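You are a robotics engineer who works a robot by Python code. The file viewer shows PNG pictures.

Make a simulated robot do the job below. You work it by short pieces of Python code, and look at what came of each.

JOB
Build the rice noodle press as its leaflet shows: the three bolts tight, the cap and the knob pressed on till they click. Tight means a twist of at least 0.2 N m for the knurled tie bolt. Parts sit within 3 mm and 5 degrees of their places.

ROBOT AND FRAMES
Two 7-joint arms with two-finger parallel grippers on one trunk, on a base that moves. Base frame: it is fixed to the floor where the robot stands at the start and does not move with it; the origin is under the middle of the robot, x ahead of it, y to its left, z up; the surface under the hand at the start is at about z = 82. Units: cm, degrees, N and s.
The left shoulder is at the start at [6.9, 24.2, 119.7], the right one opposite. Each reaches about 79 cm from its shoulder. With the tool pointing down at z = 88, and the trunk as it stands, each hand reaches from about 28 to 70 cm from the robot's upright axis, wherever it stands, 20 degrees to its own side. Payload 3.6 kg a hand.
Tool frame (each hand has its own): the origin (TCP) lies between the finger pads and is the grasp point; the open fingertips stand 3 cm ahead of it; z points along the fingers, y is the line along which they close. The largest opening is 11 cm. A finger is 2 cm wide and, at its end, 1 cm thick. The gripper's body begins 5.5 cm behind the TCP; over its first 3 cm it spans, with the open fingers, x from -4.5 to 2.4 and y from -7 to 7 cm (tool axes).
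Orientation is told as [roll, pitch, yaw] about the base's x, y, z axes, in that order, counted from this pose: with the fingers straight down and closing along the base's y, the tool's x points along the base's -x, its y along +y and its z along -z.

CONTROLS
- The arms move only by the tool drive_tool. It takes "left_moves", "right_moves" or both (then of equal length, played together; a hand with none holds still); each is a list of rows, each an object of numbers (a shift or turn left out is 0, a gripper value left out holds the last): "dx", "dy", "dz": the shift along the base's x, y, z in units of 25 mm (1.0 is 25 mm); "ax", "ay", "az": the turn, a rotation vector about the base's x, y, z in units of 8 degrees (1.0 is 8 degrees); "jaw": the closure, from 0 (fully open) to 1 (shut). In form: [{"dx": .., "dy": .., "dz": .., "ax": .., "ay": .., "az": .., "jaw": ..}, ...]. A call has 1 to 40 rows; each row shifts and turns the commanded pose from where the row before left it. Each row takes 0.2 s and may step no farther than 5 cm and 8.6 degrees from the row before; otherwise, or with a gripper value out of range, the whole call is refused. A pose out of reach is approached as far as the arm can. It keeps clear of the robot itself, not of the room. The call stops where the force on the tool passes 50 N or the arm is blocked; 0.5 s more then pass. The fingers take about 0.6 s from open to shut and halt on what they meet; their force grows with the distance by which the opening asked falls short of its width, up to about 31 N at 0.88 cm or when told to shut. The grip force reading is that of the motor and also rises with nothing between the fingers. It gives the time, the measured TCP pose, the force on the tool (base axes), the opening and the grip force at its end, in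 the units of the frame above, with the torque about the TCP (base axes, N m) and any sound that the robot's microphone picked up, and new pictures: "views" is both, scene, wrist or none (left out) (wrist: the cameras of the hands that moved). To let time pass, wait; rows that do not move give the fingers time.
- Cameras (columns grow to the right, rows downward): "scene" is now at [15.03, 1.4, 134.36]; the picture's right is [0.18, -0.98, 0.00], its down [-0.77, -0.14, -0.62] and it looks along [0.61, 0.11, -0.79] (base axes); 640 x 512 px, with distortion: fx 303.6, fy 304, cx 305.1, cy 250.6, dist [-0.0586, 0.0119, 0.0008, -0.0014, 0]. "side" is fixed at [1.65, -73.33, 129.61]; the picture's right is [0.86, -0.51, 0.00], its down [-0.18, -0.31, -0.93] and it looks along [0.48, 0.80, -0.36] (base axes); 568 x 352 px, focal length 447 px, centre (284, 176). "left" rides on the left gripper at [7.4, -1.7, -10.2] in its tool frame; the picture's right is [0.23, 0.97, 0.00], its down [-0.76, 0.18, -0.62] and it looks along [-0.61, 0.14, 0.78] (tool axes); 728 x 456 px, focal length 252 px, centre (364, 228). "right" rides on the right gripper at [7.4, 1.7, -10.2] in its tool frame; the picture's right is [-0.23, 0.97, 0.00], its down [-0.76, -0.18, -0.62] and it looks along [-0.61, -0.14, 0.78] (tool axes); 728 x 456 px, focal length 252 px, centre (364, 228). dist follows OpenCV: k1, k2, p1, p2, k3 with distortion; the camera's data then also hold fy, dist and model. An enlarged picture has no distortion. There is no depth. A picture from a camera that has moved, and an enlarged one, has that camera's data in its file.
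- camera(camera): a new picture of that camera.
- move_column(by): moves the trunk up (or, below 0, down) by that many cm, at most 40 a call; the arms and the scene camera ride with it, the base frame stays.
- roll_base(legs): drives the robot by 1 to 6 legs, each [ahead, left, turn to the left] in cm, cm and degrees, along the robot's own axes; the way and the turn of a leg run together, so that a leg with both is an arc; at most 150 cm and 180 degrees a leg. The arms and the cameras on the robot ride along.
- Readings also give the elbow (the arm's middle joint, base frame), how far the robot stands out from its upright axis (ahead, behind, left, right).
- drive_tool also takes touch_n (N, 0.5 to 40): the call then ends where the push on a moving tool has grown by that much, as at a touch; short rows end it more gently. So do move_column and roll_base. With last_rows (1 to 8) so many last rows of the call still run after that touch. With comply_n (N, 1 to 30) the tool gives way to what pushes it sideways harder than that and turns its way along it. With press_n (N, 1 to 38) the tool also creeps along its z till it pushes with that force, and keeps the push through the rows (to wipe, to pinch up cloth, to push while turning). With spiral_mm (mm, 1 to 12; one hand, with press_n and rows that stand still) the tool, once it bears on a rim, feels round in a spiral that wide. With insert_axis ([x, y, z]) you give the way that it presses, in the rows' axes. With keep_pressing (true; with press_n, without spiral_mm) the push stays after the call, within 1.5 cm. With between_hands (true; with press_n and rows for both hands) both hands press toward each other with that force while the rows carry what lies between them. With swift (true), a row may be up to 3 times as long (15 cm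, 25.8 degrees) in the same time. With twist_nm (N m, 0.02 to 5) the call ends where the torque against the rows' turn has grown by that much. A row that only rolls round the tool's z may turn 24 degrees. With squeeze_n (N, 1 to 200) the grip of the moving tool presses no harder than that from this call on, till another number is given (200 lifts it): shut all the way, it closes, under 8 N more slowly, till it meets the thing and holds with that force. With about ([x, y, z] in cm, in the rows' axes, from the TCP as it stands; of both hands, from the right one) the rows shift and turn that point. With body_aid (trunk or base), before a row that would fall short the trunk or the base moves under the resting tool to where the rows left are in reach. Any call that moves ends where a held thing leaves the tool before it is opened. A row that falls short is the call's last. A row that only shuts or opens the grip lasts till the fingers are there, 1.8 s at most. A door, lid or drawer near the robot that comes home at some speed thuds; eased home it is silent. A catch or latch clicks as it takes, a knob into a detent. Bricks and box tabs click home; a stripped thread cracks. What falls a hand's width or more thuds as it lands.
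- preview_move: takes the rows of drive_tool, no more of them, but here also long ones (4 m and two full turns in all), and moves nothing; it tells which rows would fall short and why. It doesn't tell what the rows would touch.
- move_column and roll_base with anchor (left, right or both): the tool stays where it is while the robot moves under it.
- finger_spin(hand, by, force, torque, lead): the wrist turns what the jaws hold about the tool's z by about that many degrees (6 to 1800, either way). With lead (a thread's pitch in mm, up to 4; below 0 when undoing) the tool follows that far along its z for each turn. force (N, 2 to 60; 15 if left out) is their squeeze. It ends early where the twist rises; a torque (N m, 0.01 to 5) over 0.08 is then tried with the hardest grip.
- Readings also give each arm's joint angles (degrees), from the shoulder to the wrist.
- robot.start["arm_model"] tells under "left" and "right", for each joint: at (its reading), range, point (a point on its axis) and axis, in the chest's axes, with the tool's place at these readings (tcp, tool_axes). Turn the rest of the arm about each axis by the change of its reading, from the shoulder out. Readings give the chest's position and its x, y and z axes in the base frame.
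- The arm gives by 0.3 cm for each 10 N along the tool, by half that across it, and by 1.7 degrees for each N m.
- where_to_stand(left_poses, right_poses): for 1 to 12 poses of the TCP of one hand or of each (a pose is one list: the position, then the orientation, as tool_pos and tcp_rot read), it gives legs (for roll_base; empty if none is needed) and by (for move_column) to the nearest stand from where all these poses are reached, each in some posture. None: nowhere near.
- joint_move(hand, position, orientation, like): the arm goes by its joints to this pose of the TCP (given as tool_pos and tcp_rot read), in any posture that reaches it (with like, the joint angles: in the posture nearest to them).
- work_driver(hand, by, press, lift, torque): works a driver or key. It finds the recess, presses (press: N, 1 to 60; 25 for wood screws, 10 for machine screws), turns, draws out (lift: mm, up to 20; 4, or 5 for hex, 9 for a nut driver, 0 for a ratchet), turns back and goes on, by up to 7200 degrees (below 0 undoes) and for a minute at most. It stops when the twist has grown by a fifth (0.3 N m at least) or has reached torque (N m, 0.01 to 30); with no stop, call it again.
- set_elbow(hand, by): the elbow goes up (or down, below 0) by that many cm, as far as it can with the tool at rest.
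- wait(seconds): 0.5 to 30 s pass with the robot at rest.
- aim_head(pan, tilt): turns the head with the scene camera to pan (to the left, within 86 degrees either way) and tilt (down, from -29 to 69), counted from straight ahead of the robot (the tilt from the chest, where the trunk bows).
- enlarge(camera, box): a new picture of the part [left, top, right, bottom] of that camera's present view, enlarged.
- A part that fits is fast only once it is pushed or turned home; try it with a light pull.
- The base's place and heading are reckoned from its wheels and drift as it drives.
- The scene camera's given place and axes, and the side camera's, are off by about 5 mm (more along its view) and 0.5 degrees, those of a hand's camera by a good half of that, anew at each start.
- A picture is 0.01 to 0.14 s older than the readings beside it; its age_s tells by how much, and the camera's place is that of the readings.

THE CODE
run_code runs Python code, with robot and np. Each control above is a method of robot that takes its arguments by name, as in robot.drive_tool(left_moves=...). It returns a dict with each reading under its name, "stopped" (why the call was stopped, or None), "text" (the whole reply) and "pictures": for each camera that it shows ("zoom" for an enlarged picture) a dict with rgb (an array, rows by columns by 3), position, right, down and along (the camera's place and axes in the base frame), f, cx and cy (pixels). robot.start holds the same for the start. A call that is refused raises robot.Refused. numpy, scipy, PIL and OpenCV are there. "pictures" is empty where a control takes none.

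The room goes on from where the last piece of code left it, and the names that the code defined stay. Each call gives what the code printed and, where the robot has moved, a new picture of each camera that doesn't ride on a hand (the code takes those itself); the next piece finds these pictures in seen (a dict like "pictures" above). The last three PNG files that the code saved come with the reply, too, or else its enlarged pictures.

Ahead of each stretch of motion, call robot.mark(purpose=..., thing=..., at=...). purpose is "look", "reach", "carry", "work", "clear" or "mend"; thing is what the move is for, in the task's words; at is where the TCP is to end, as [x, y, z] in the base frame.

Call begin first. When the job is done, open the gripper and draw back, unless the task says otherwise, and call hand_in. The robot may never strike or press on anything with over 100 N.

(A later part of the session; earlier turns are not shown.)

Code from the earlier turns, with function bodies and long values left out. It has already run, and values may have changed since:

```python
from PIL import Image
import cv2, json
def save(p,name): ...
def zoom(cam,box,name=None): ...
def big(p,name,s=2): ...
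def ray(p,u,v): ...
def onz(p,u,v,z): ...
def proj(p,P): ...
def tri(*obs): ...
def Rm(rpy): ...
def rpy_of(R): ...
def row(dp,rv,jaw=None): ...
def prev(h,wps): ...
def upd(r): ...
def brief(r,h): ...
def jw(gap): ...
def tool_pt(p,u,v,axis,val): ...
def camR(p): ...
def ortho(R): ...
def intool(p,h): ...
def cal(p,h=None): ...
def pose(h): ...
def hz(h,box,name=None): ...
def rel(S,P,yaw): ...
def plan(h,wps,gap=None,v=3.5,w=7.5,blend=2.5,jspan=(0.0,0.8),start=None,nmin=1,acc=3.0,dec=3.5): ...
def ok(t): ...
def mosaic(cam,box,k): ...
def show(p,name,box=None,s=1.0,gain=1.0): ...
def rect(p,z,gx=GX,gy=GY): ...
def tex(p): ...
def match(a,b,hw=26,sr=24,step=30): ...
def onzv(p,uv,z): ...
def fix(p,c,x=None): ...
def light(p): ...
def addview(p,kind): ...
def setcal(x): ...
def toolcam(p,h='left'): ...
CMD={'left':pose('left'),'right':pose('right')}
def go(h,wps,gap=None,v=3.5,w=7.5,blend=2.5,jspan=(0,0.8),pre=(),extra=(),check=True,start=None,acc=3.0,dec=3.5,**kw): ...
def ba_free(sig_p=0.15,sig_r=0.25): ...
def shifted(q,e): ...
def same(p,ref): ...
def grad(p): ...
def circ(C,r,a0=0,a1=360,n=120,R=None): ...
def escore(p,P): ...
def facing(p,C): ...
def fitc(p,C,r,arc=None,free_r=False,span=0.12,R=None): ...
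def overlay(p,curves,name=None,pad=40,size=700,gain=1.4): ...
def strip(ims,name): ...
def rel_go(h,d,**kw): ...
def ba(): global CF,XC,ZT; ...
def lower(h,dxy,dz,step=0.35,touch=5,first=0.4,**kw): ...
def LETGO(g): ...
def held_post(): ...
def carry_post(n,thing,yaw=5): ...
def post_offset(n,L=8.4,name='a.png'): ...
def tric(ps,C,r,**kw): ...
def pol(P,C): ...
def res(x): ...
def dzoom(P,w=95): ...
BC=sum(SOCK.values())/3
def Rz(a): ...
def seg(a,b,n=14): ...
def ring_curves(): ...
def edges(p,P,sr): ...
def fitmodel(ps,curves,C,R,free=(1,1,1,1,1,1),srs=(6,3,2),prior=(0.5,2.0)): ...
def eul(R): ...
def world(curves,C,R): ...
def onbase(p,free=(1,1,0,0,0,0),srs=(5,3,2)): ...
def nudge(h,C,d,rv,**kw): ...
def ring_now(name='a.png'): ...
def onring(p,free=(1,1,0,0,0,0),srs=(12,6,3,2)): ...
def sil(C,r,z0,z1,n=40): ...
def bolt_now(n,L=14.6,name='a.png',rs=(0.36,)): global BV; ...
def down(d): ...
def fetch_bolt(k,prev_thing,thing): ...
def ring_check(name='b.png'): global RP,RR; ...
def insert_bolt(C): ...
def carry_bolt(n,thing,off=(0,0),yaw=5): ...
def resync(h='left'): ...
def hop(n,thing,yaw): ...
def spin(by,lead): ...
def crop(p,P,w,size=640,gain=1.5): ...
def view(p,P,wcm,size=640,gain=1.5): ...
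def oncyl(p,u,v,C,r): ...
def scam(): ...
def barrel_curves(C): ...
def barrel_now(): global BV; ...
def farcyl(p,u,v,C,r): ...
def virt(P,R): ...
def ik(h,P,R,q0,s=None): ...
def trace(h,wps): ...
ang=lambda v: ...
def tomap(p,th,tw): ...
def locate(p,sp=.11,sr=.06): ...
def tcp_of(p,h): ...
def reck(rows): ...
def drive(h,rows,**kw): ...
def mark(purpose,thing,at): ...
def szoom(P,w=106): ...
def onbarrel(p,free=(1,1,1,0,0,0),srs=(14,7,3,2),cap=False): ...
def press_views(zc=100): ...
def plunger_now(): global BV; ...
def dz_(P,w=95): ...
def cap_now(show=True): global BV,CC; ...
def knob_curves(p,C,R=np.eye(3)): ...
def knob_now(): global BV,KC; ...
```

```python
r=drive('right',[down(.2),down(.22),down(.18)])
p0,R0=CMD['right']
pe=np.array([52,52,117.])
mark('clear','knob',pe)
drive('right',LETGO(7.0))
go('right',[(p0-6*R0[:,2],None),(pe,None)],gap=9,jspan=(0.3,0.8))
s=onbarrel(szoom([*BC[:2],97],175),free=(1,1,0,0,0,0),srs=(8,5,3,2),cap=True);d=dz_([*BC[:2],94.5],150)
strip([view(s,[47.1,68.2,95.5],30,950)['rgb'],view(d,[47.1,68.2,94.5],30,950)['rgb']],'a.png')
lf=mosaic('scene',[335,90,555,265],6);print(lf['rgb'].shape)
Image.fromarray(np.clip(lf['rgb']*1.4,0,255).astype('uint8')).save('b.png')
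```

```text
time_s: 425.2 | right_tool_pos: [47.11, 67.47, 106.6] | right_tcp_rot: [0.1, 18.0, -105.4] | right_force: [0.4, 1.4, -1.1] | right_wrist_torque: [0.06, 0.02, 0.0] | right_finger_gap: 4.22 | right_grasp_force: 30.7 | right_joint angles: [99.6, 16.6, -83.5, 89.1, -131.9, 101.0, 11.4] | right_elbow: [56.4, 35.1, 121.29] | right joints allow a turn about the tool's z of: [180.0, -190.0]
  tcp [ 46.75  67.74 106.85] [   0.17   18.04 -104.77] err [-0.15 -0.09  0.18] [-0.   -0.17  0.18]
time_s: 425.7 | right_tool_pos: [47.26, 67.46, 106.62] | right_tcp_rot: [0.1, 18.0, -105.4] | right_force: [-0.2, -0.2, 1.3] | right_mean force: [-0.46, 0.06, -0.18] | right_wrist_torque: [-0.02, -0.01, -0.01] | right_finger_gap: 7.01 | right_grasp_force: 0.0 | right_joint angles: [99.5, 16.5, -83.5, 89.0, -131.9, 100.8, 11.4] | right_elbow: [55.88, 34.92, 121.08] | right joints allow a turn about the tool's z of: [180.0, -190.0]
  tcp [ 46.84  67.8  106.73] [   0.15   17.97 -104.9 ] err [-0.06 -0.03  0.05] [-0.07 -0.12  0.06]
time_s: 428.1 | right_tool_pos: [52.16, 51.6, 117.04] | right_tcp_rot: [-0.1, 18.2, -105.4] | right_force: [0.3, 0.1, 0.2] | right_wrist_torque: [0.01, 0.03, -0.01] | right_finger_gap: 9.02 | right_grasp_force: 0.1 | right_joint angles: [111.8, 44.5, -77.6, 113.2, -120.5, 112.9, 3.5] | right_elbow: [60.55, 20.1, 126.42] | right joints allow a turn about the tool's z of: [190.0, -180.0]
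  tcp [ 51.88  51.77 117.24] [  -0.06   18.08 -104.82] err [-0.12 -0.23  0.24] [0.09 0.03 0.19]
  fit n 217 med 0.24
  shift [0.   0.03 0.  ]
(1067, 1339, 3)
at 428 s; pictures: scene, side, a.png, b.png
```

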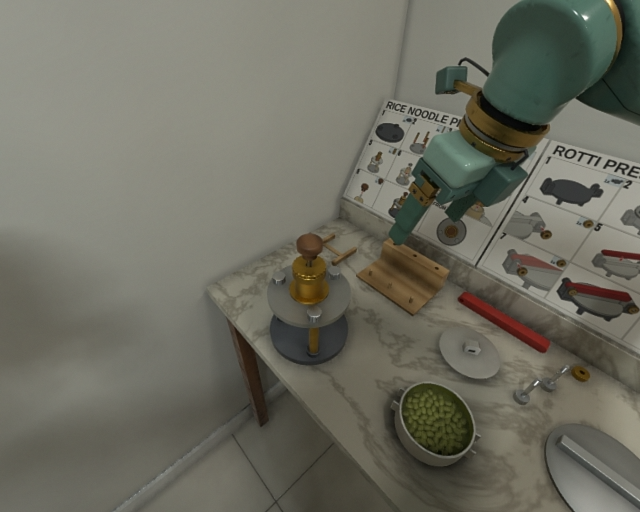

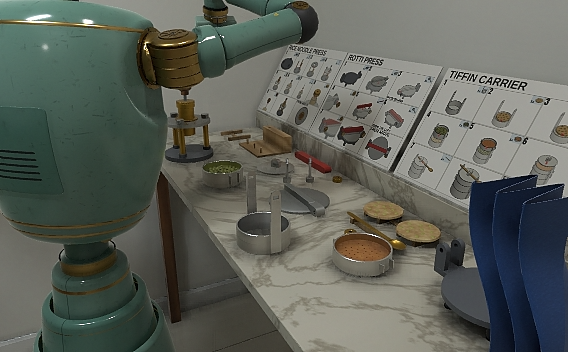

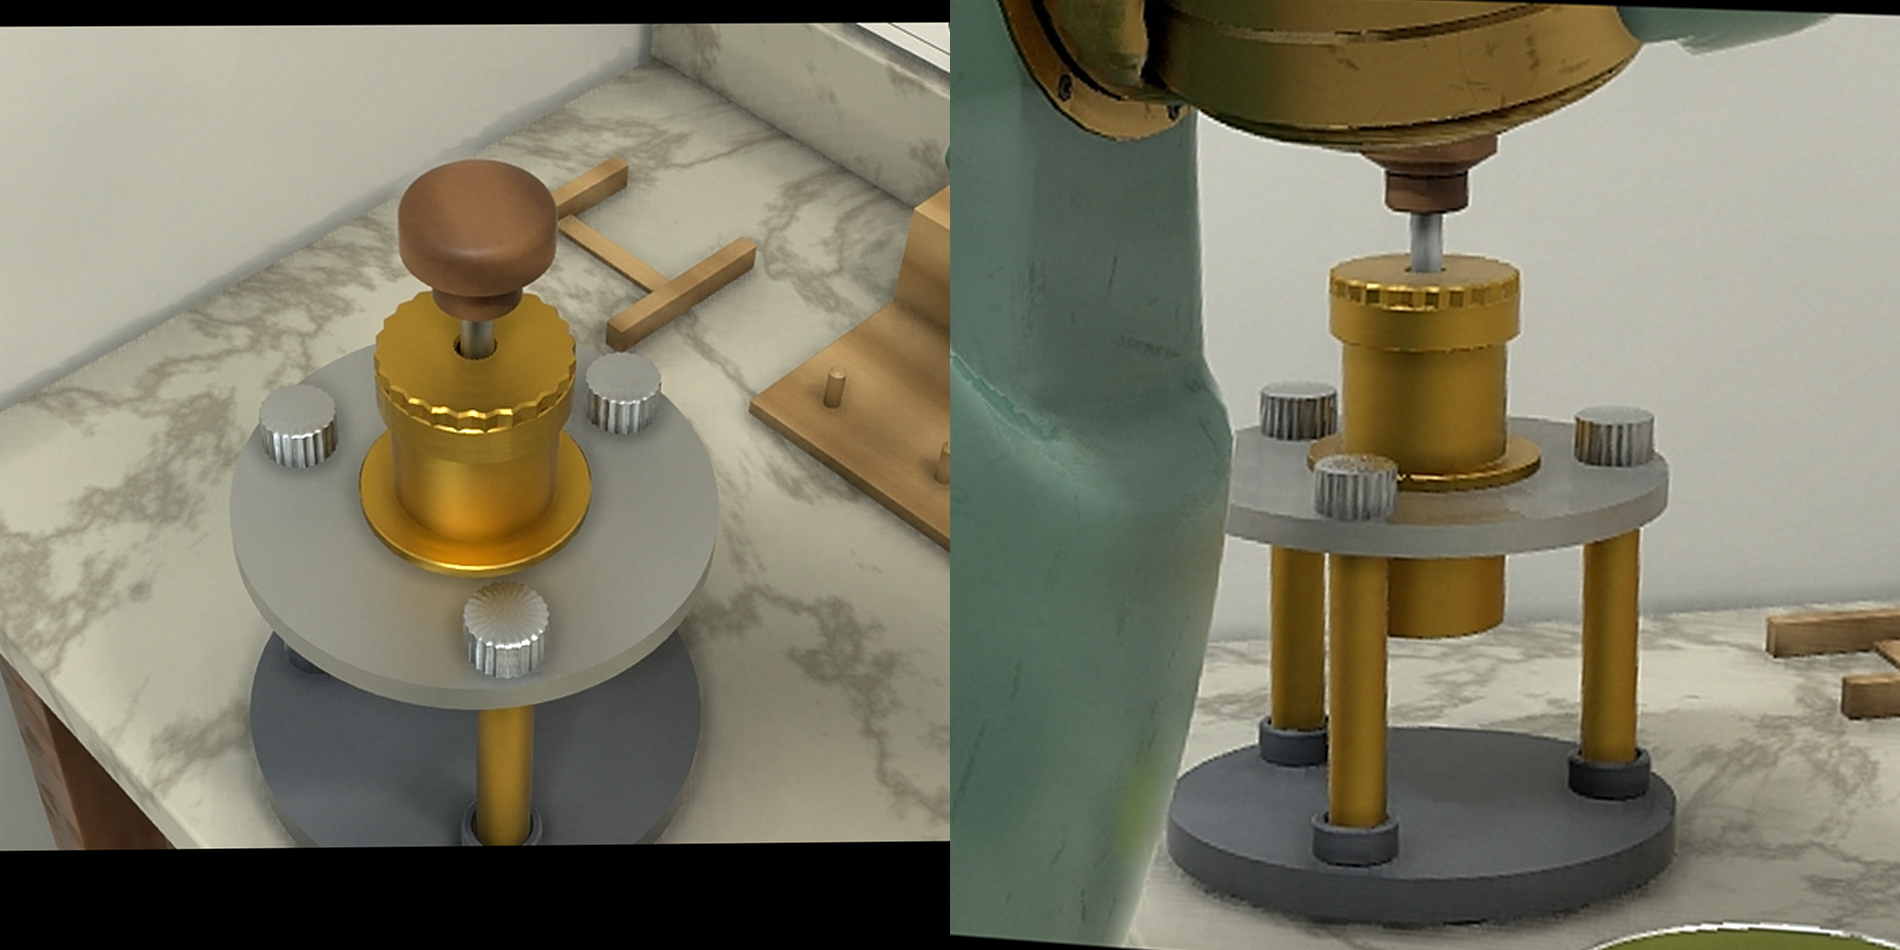

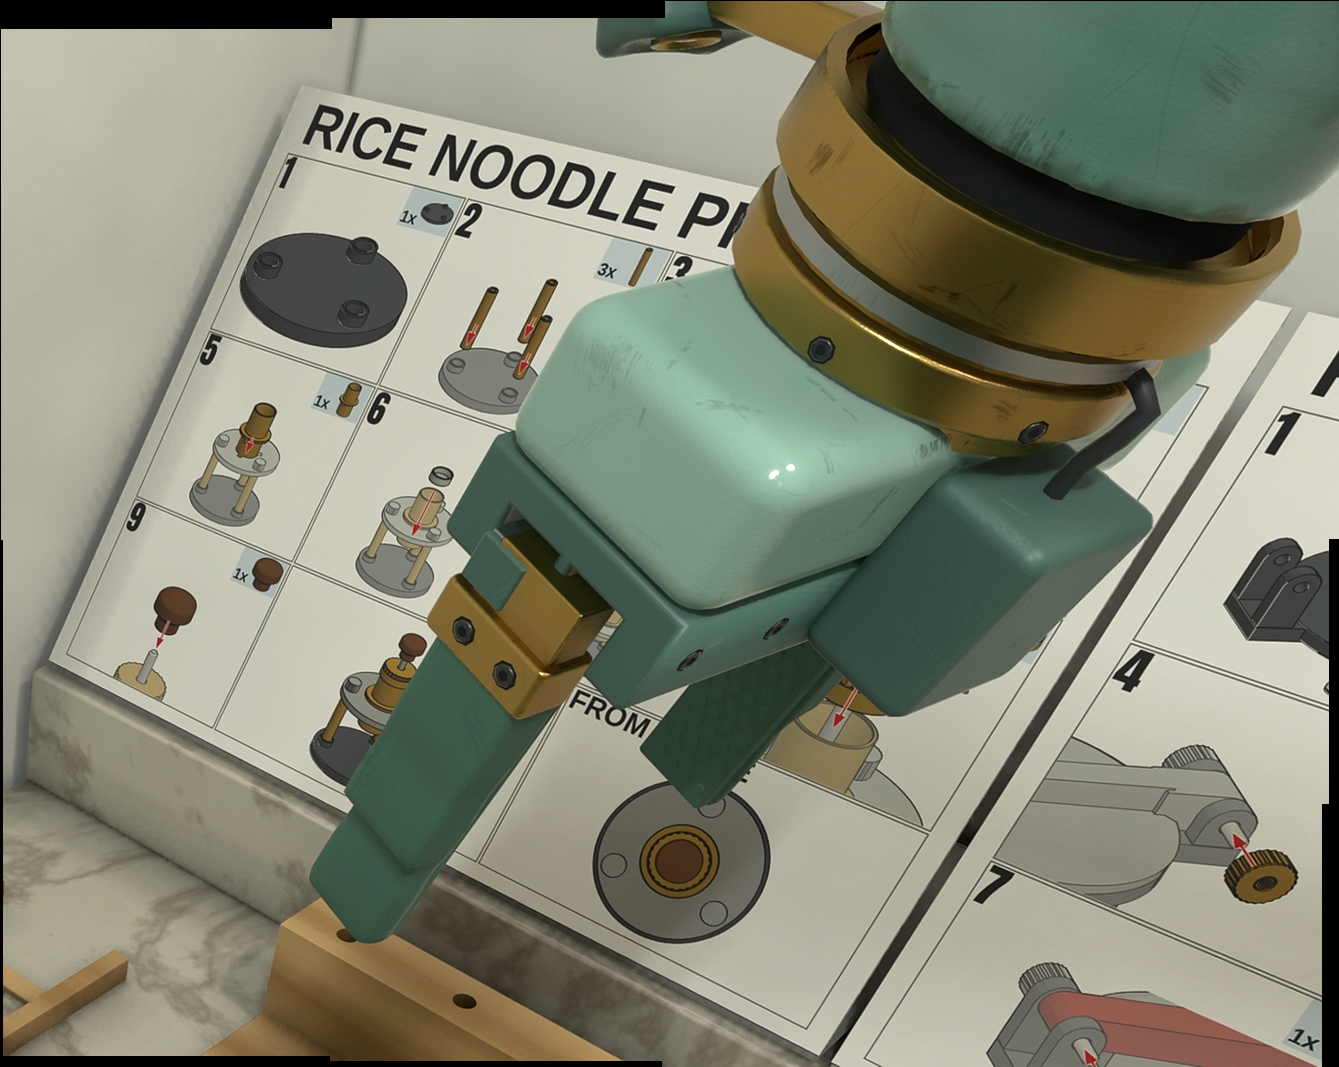

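```python
K=np.array([47.12,68.2,103.12])
strip([overlay(p,[circ(K,1.3),circ(K+[0,0,2.71],2.2),circ([47.08,68.21,99.17],2.98),circ([47.08,68.21,101.05],.64)],size=800,pad=60) for p in (s,d)],'a.png')
a=robot.start['pictures']['side']['rgb'];b=robot.camera(camera='side')['pictures']['side']['rgb']
Image.fromarray(np.vstack([cv2.resize(x[80:,130:],None,fx=3,fy=3,interpolation=cv2.INTER_CUBIC) for x in (a,b)])).save('b.png')
z=robot.enlarge(camera='side',box=[255,70,350,129])['pictures']['zoom']['rgb'];Image.fromarray(cv2.resize(z,None,fx=2.5,fy=2.5,interpolation=cv2.INTER_CUBIC)).save('c.png')
```

```text
at 428 s; pictures: a.png, b.png, c.png
```

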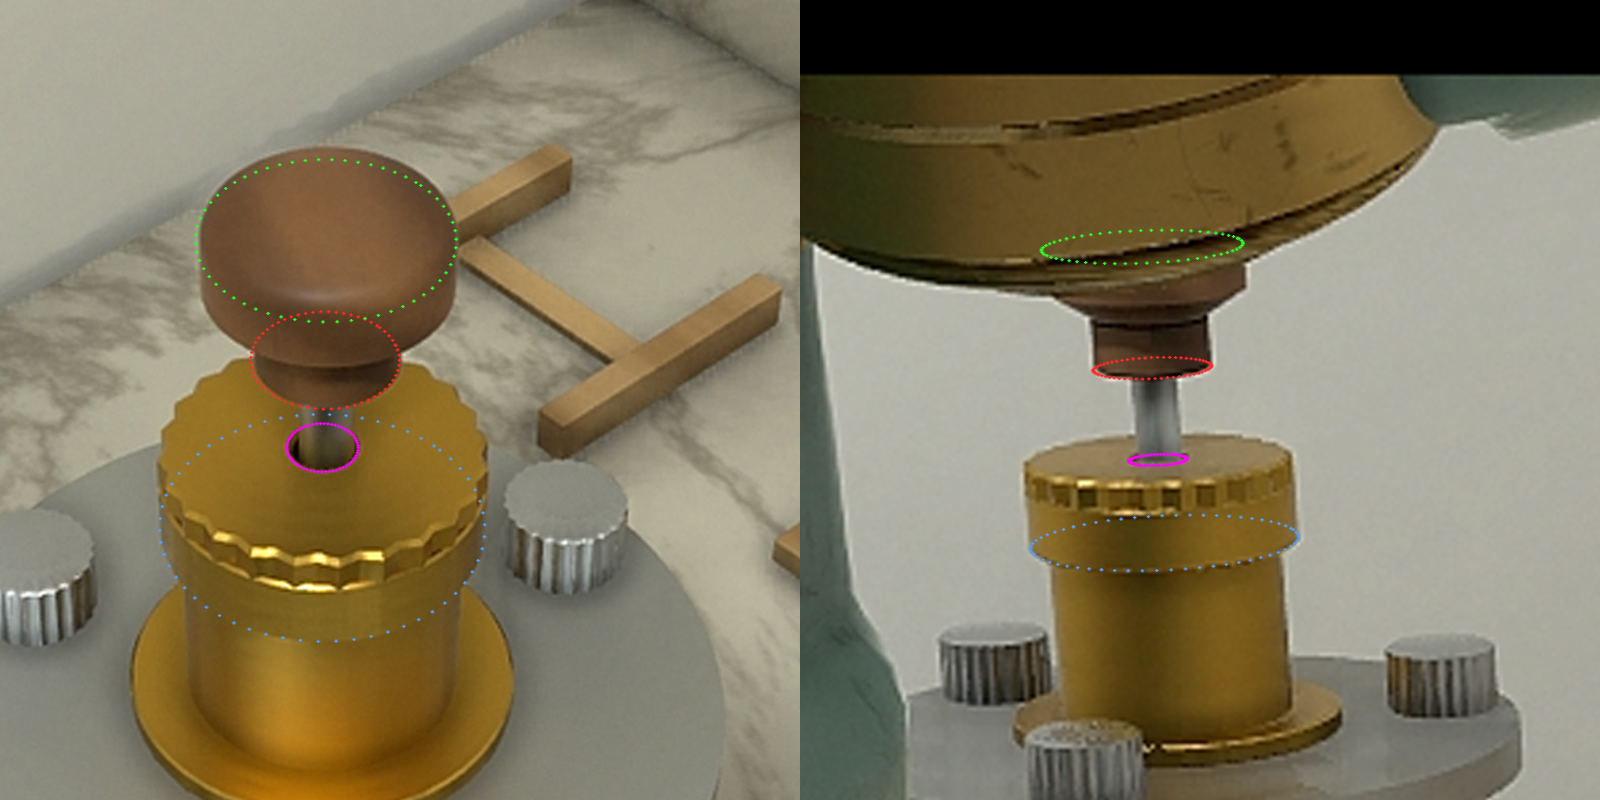

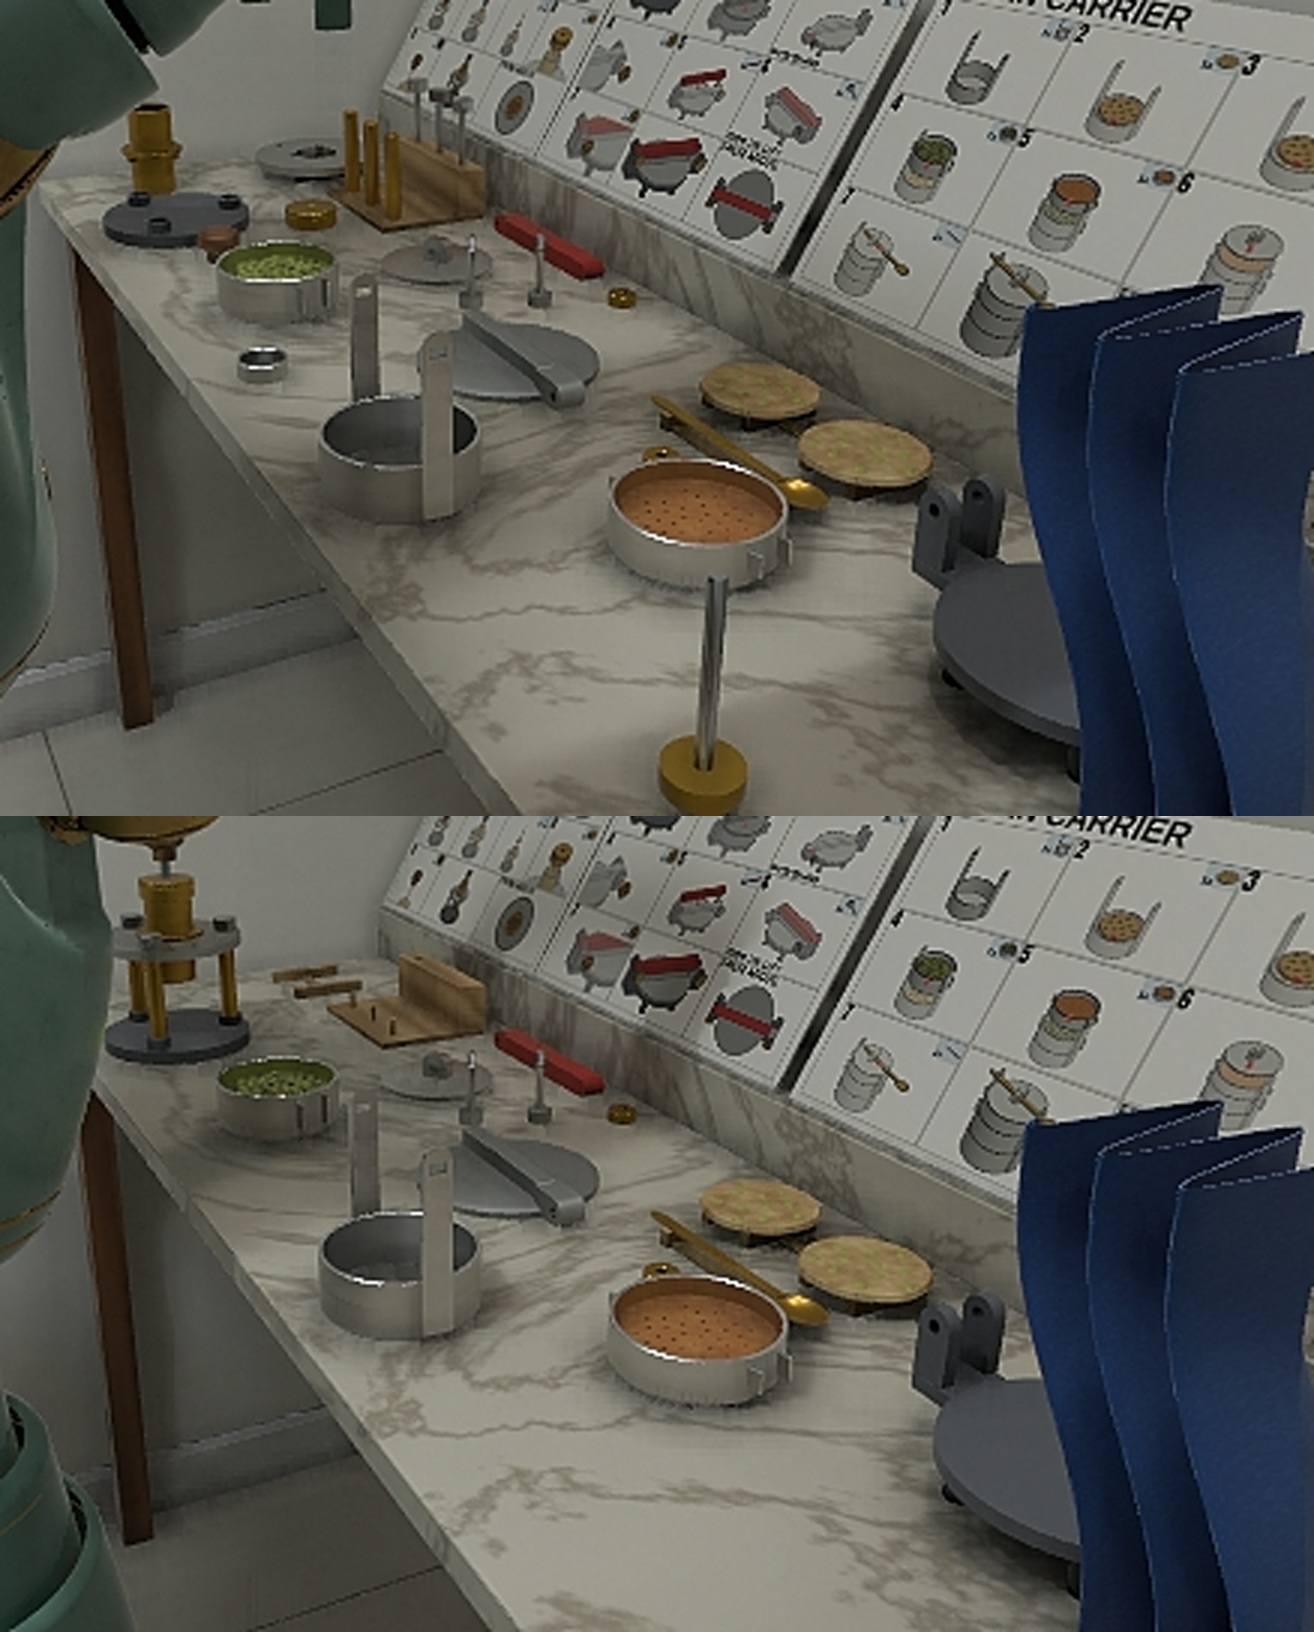

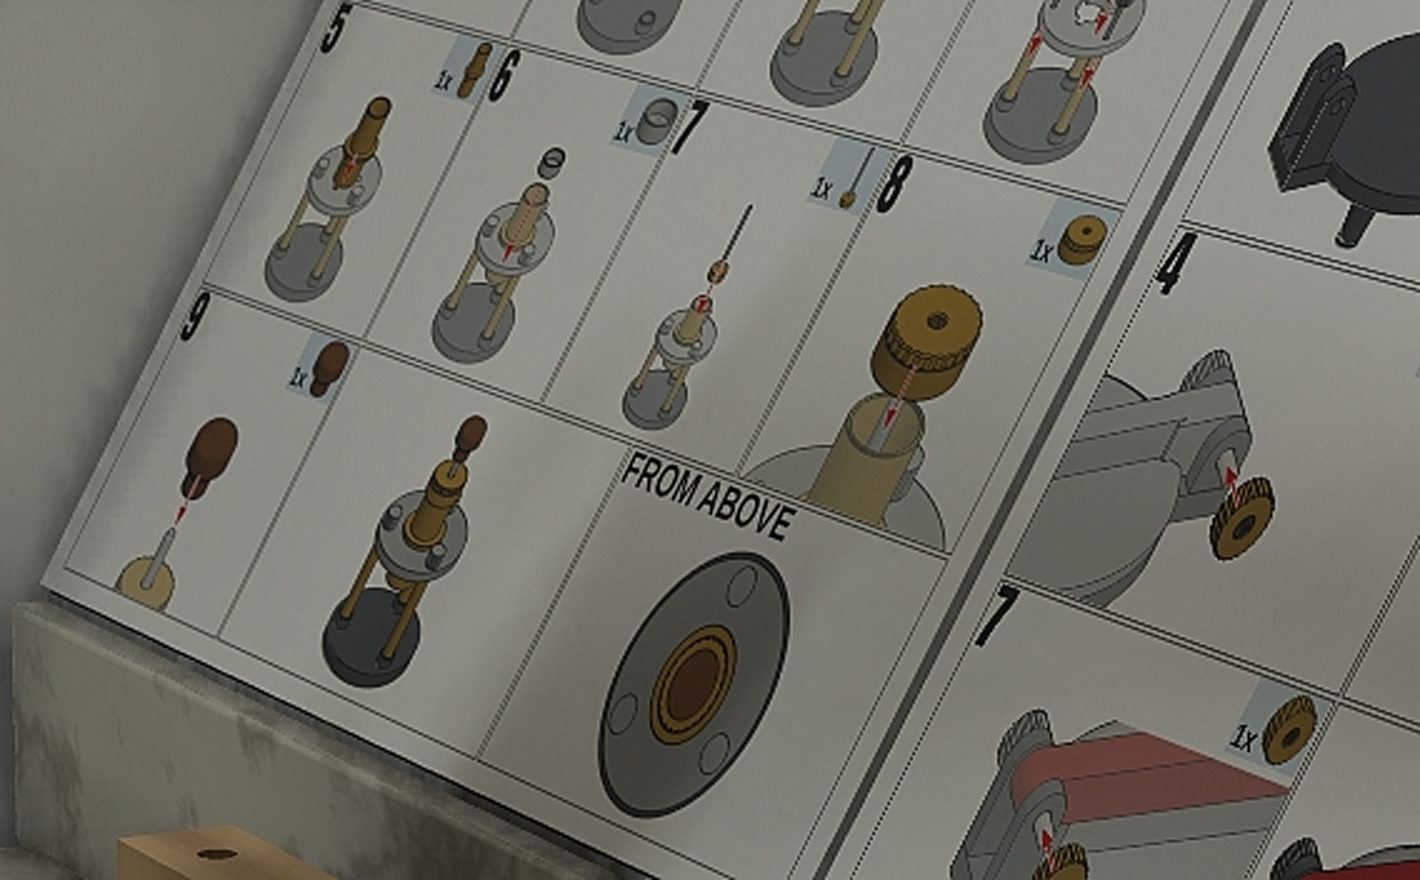

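```python
src=np.float32([[297,565],[562,678],[480,864],[215,729]]);dst=np.float32([[0,0],[1000,0],[1000,900],[0,900]])
H=cv2.getPerspectiveTransform(src,dst)
im=cv2.warpPerspective(np.clip(lf['rgb']*1.4,0,255).astype('uint8'),H,(1900,900),flags=cv2.INTER_CUBIC)
Image.fromarray(im).save('a.png')
Image.fromarray(cv2.resize(im[60:560,250:750],None,fx=2.4,fy=2.4,interpolation=cv2.INTER_CUBIC)).save('b.png')
```

```text
at 428 s; pictures: a.png, b.png
```

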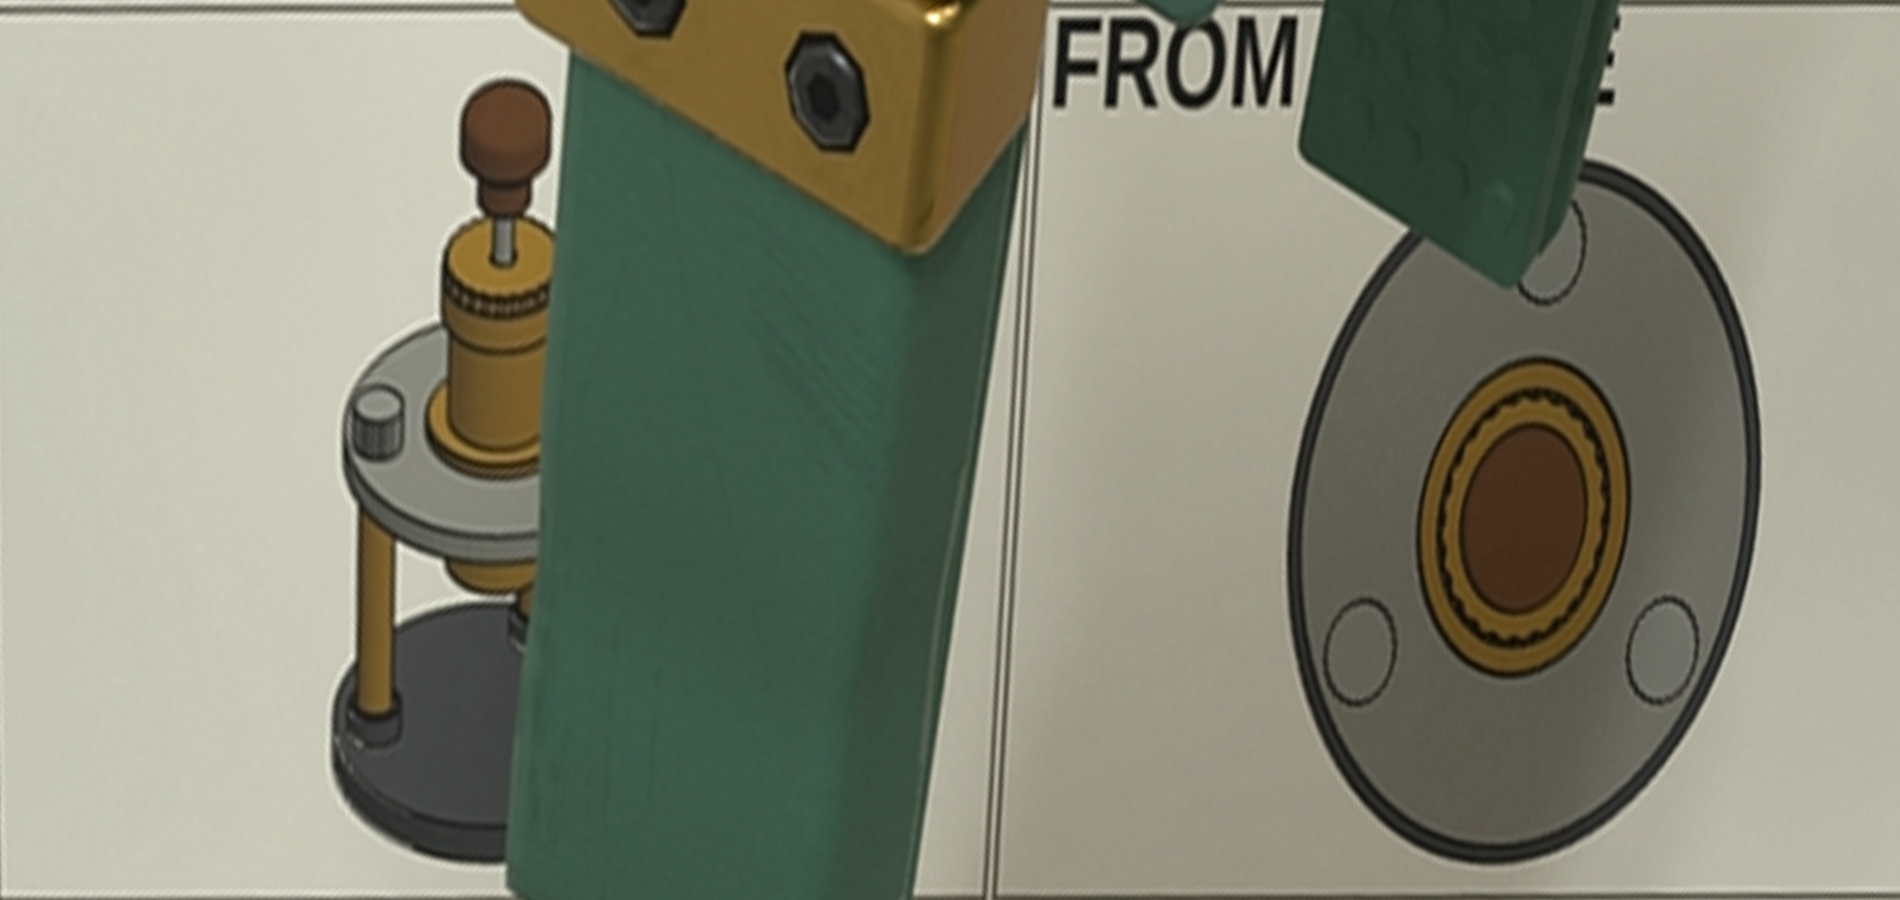

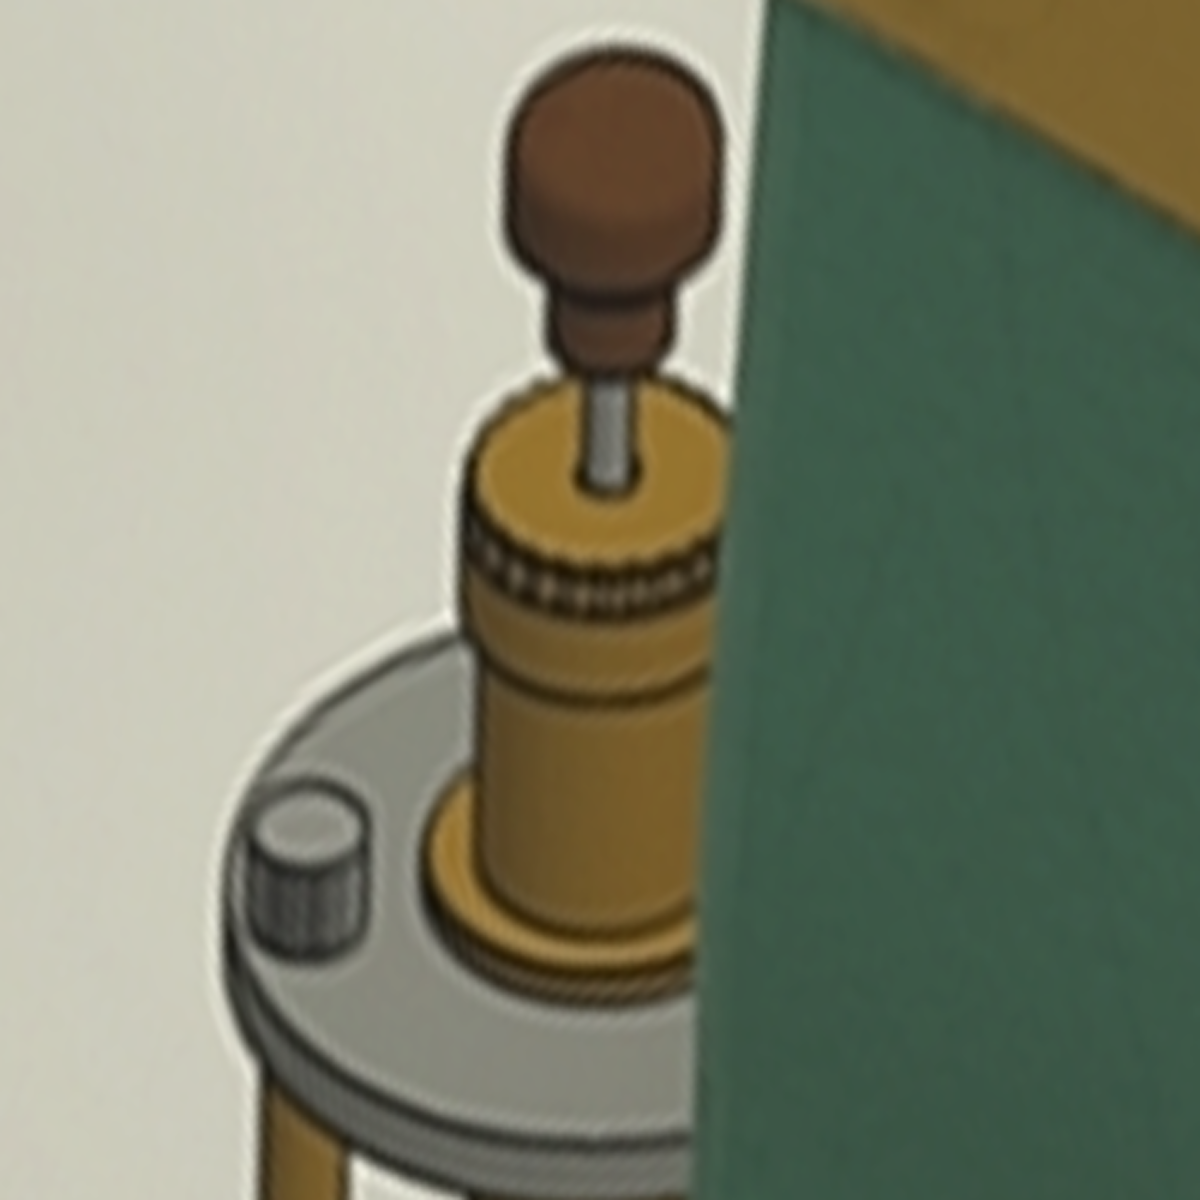

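Request:
hand_in()

```text
Handed in.
```

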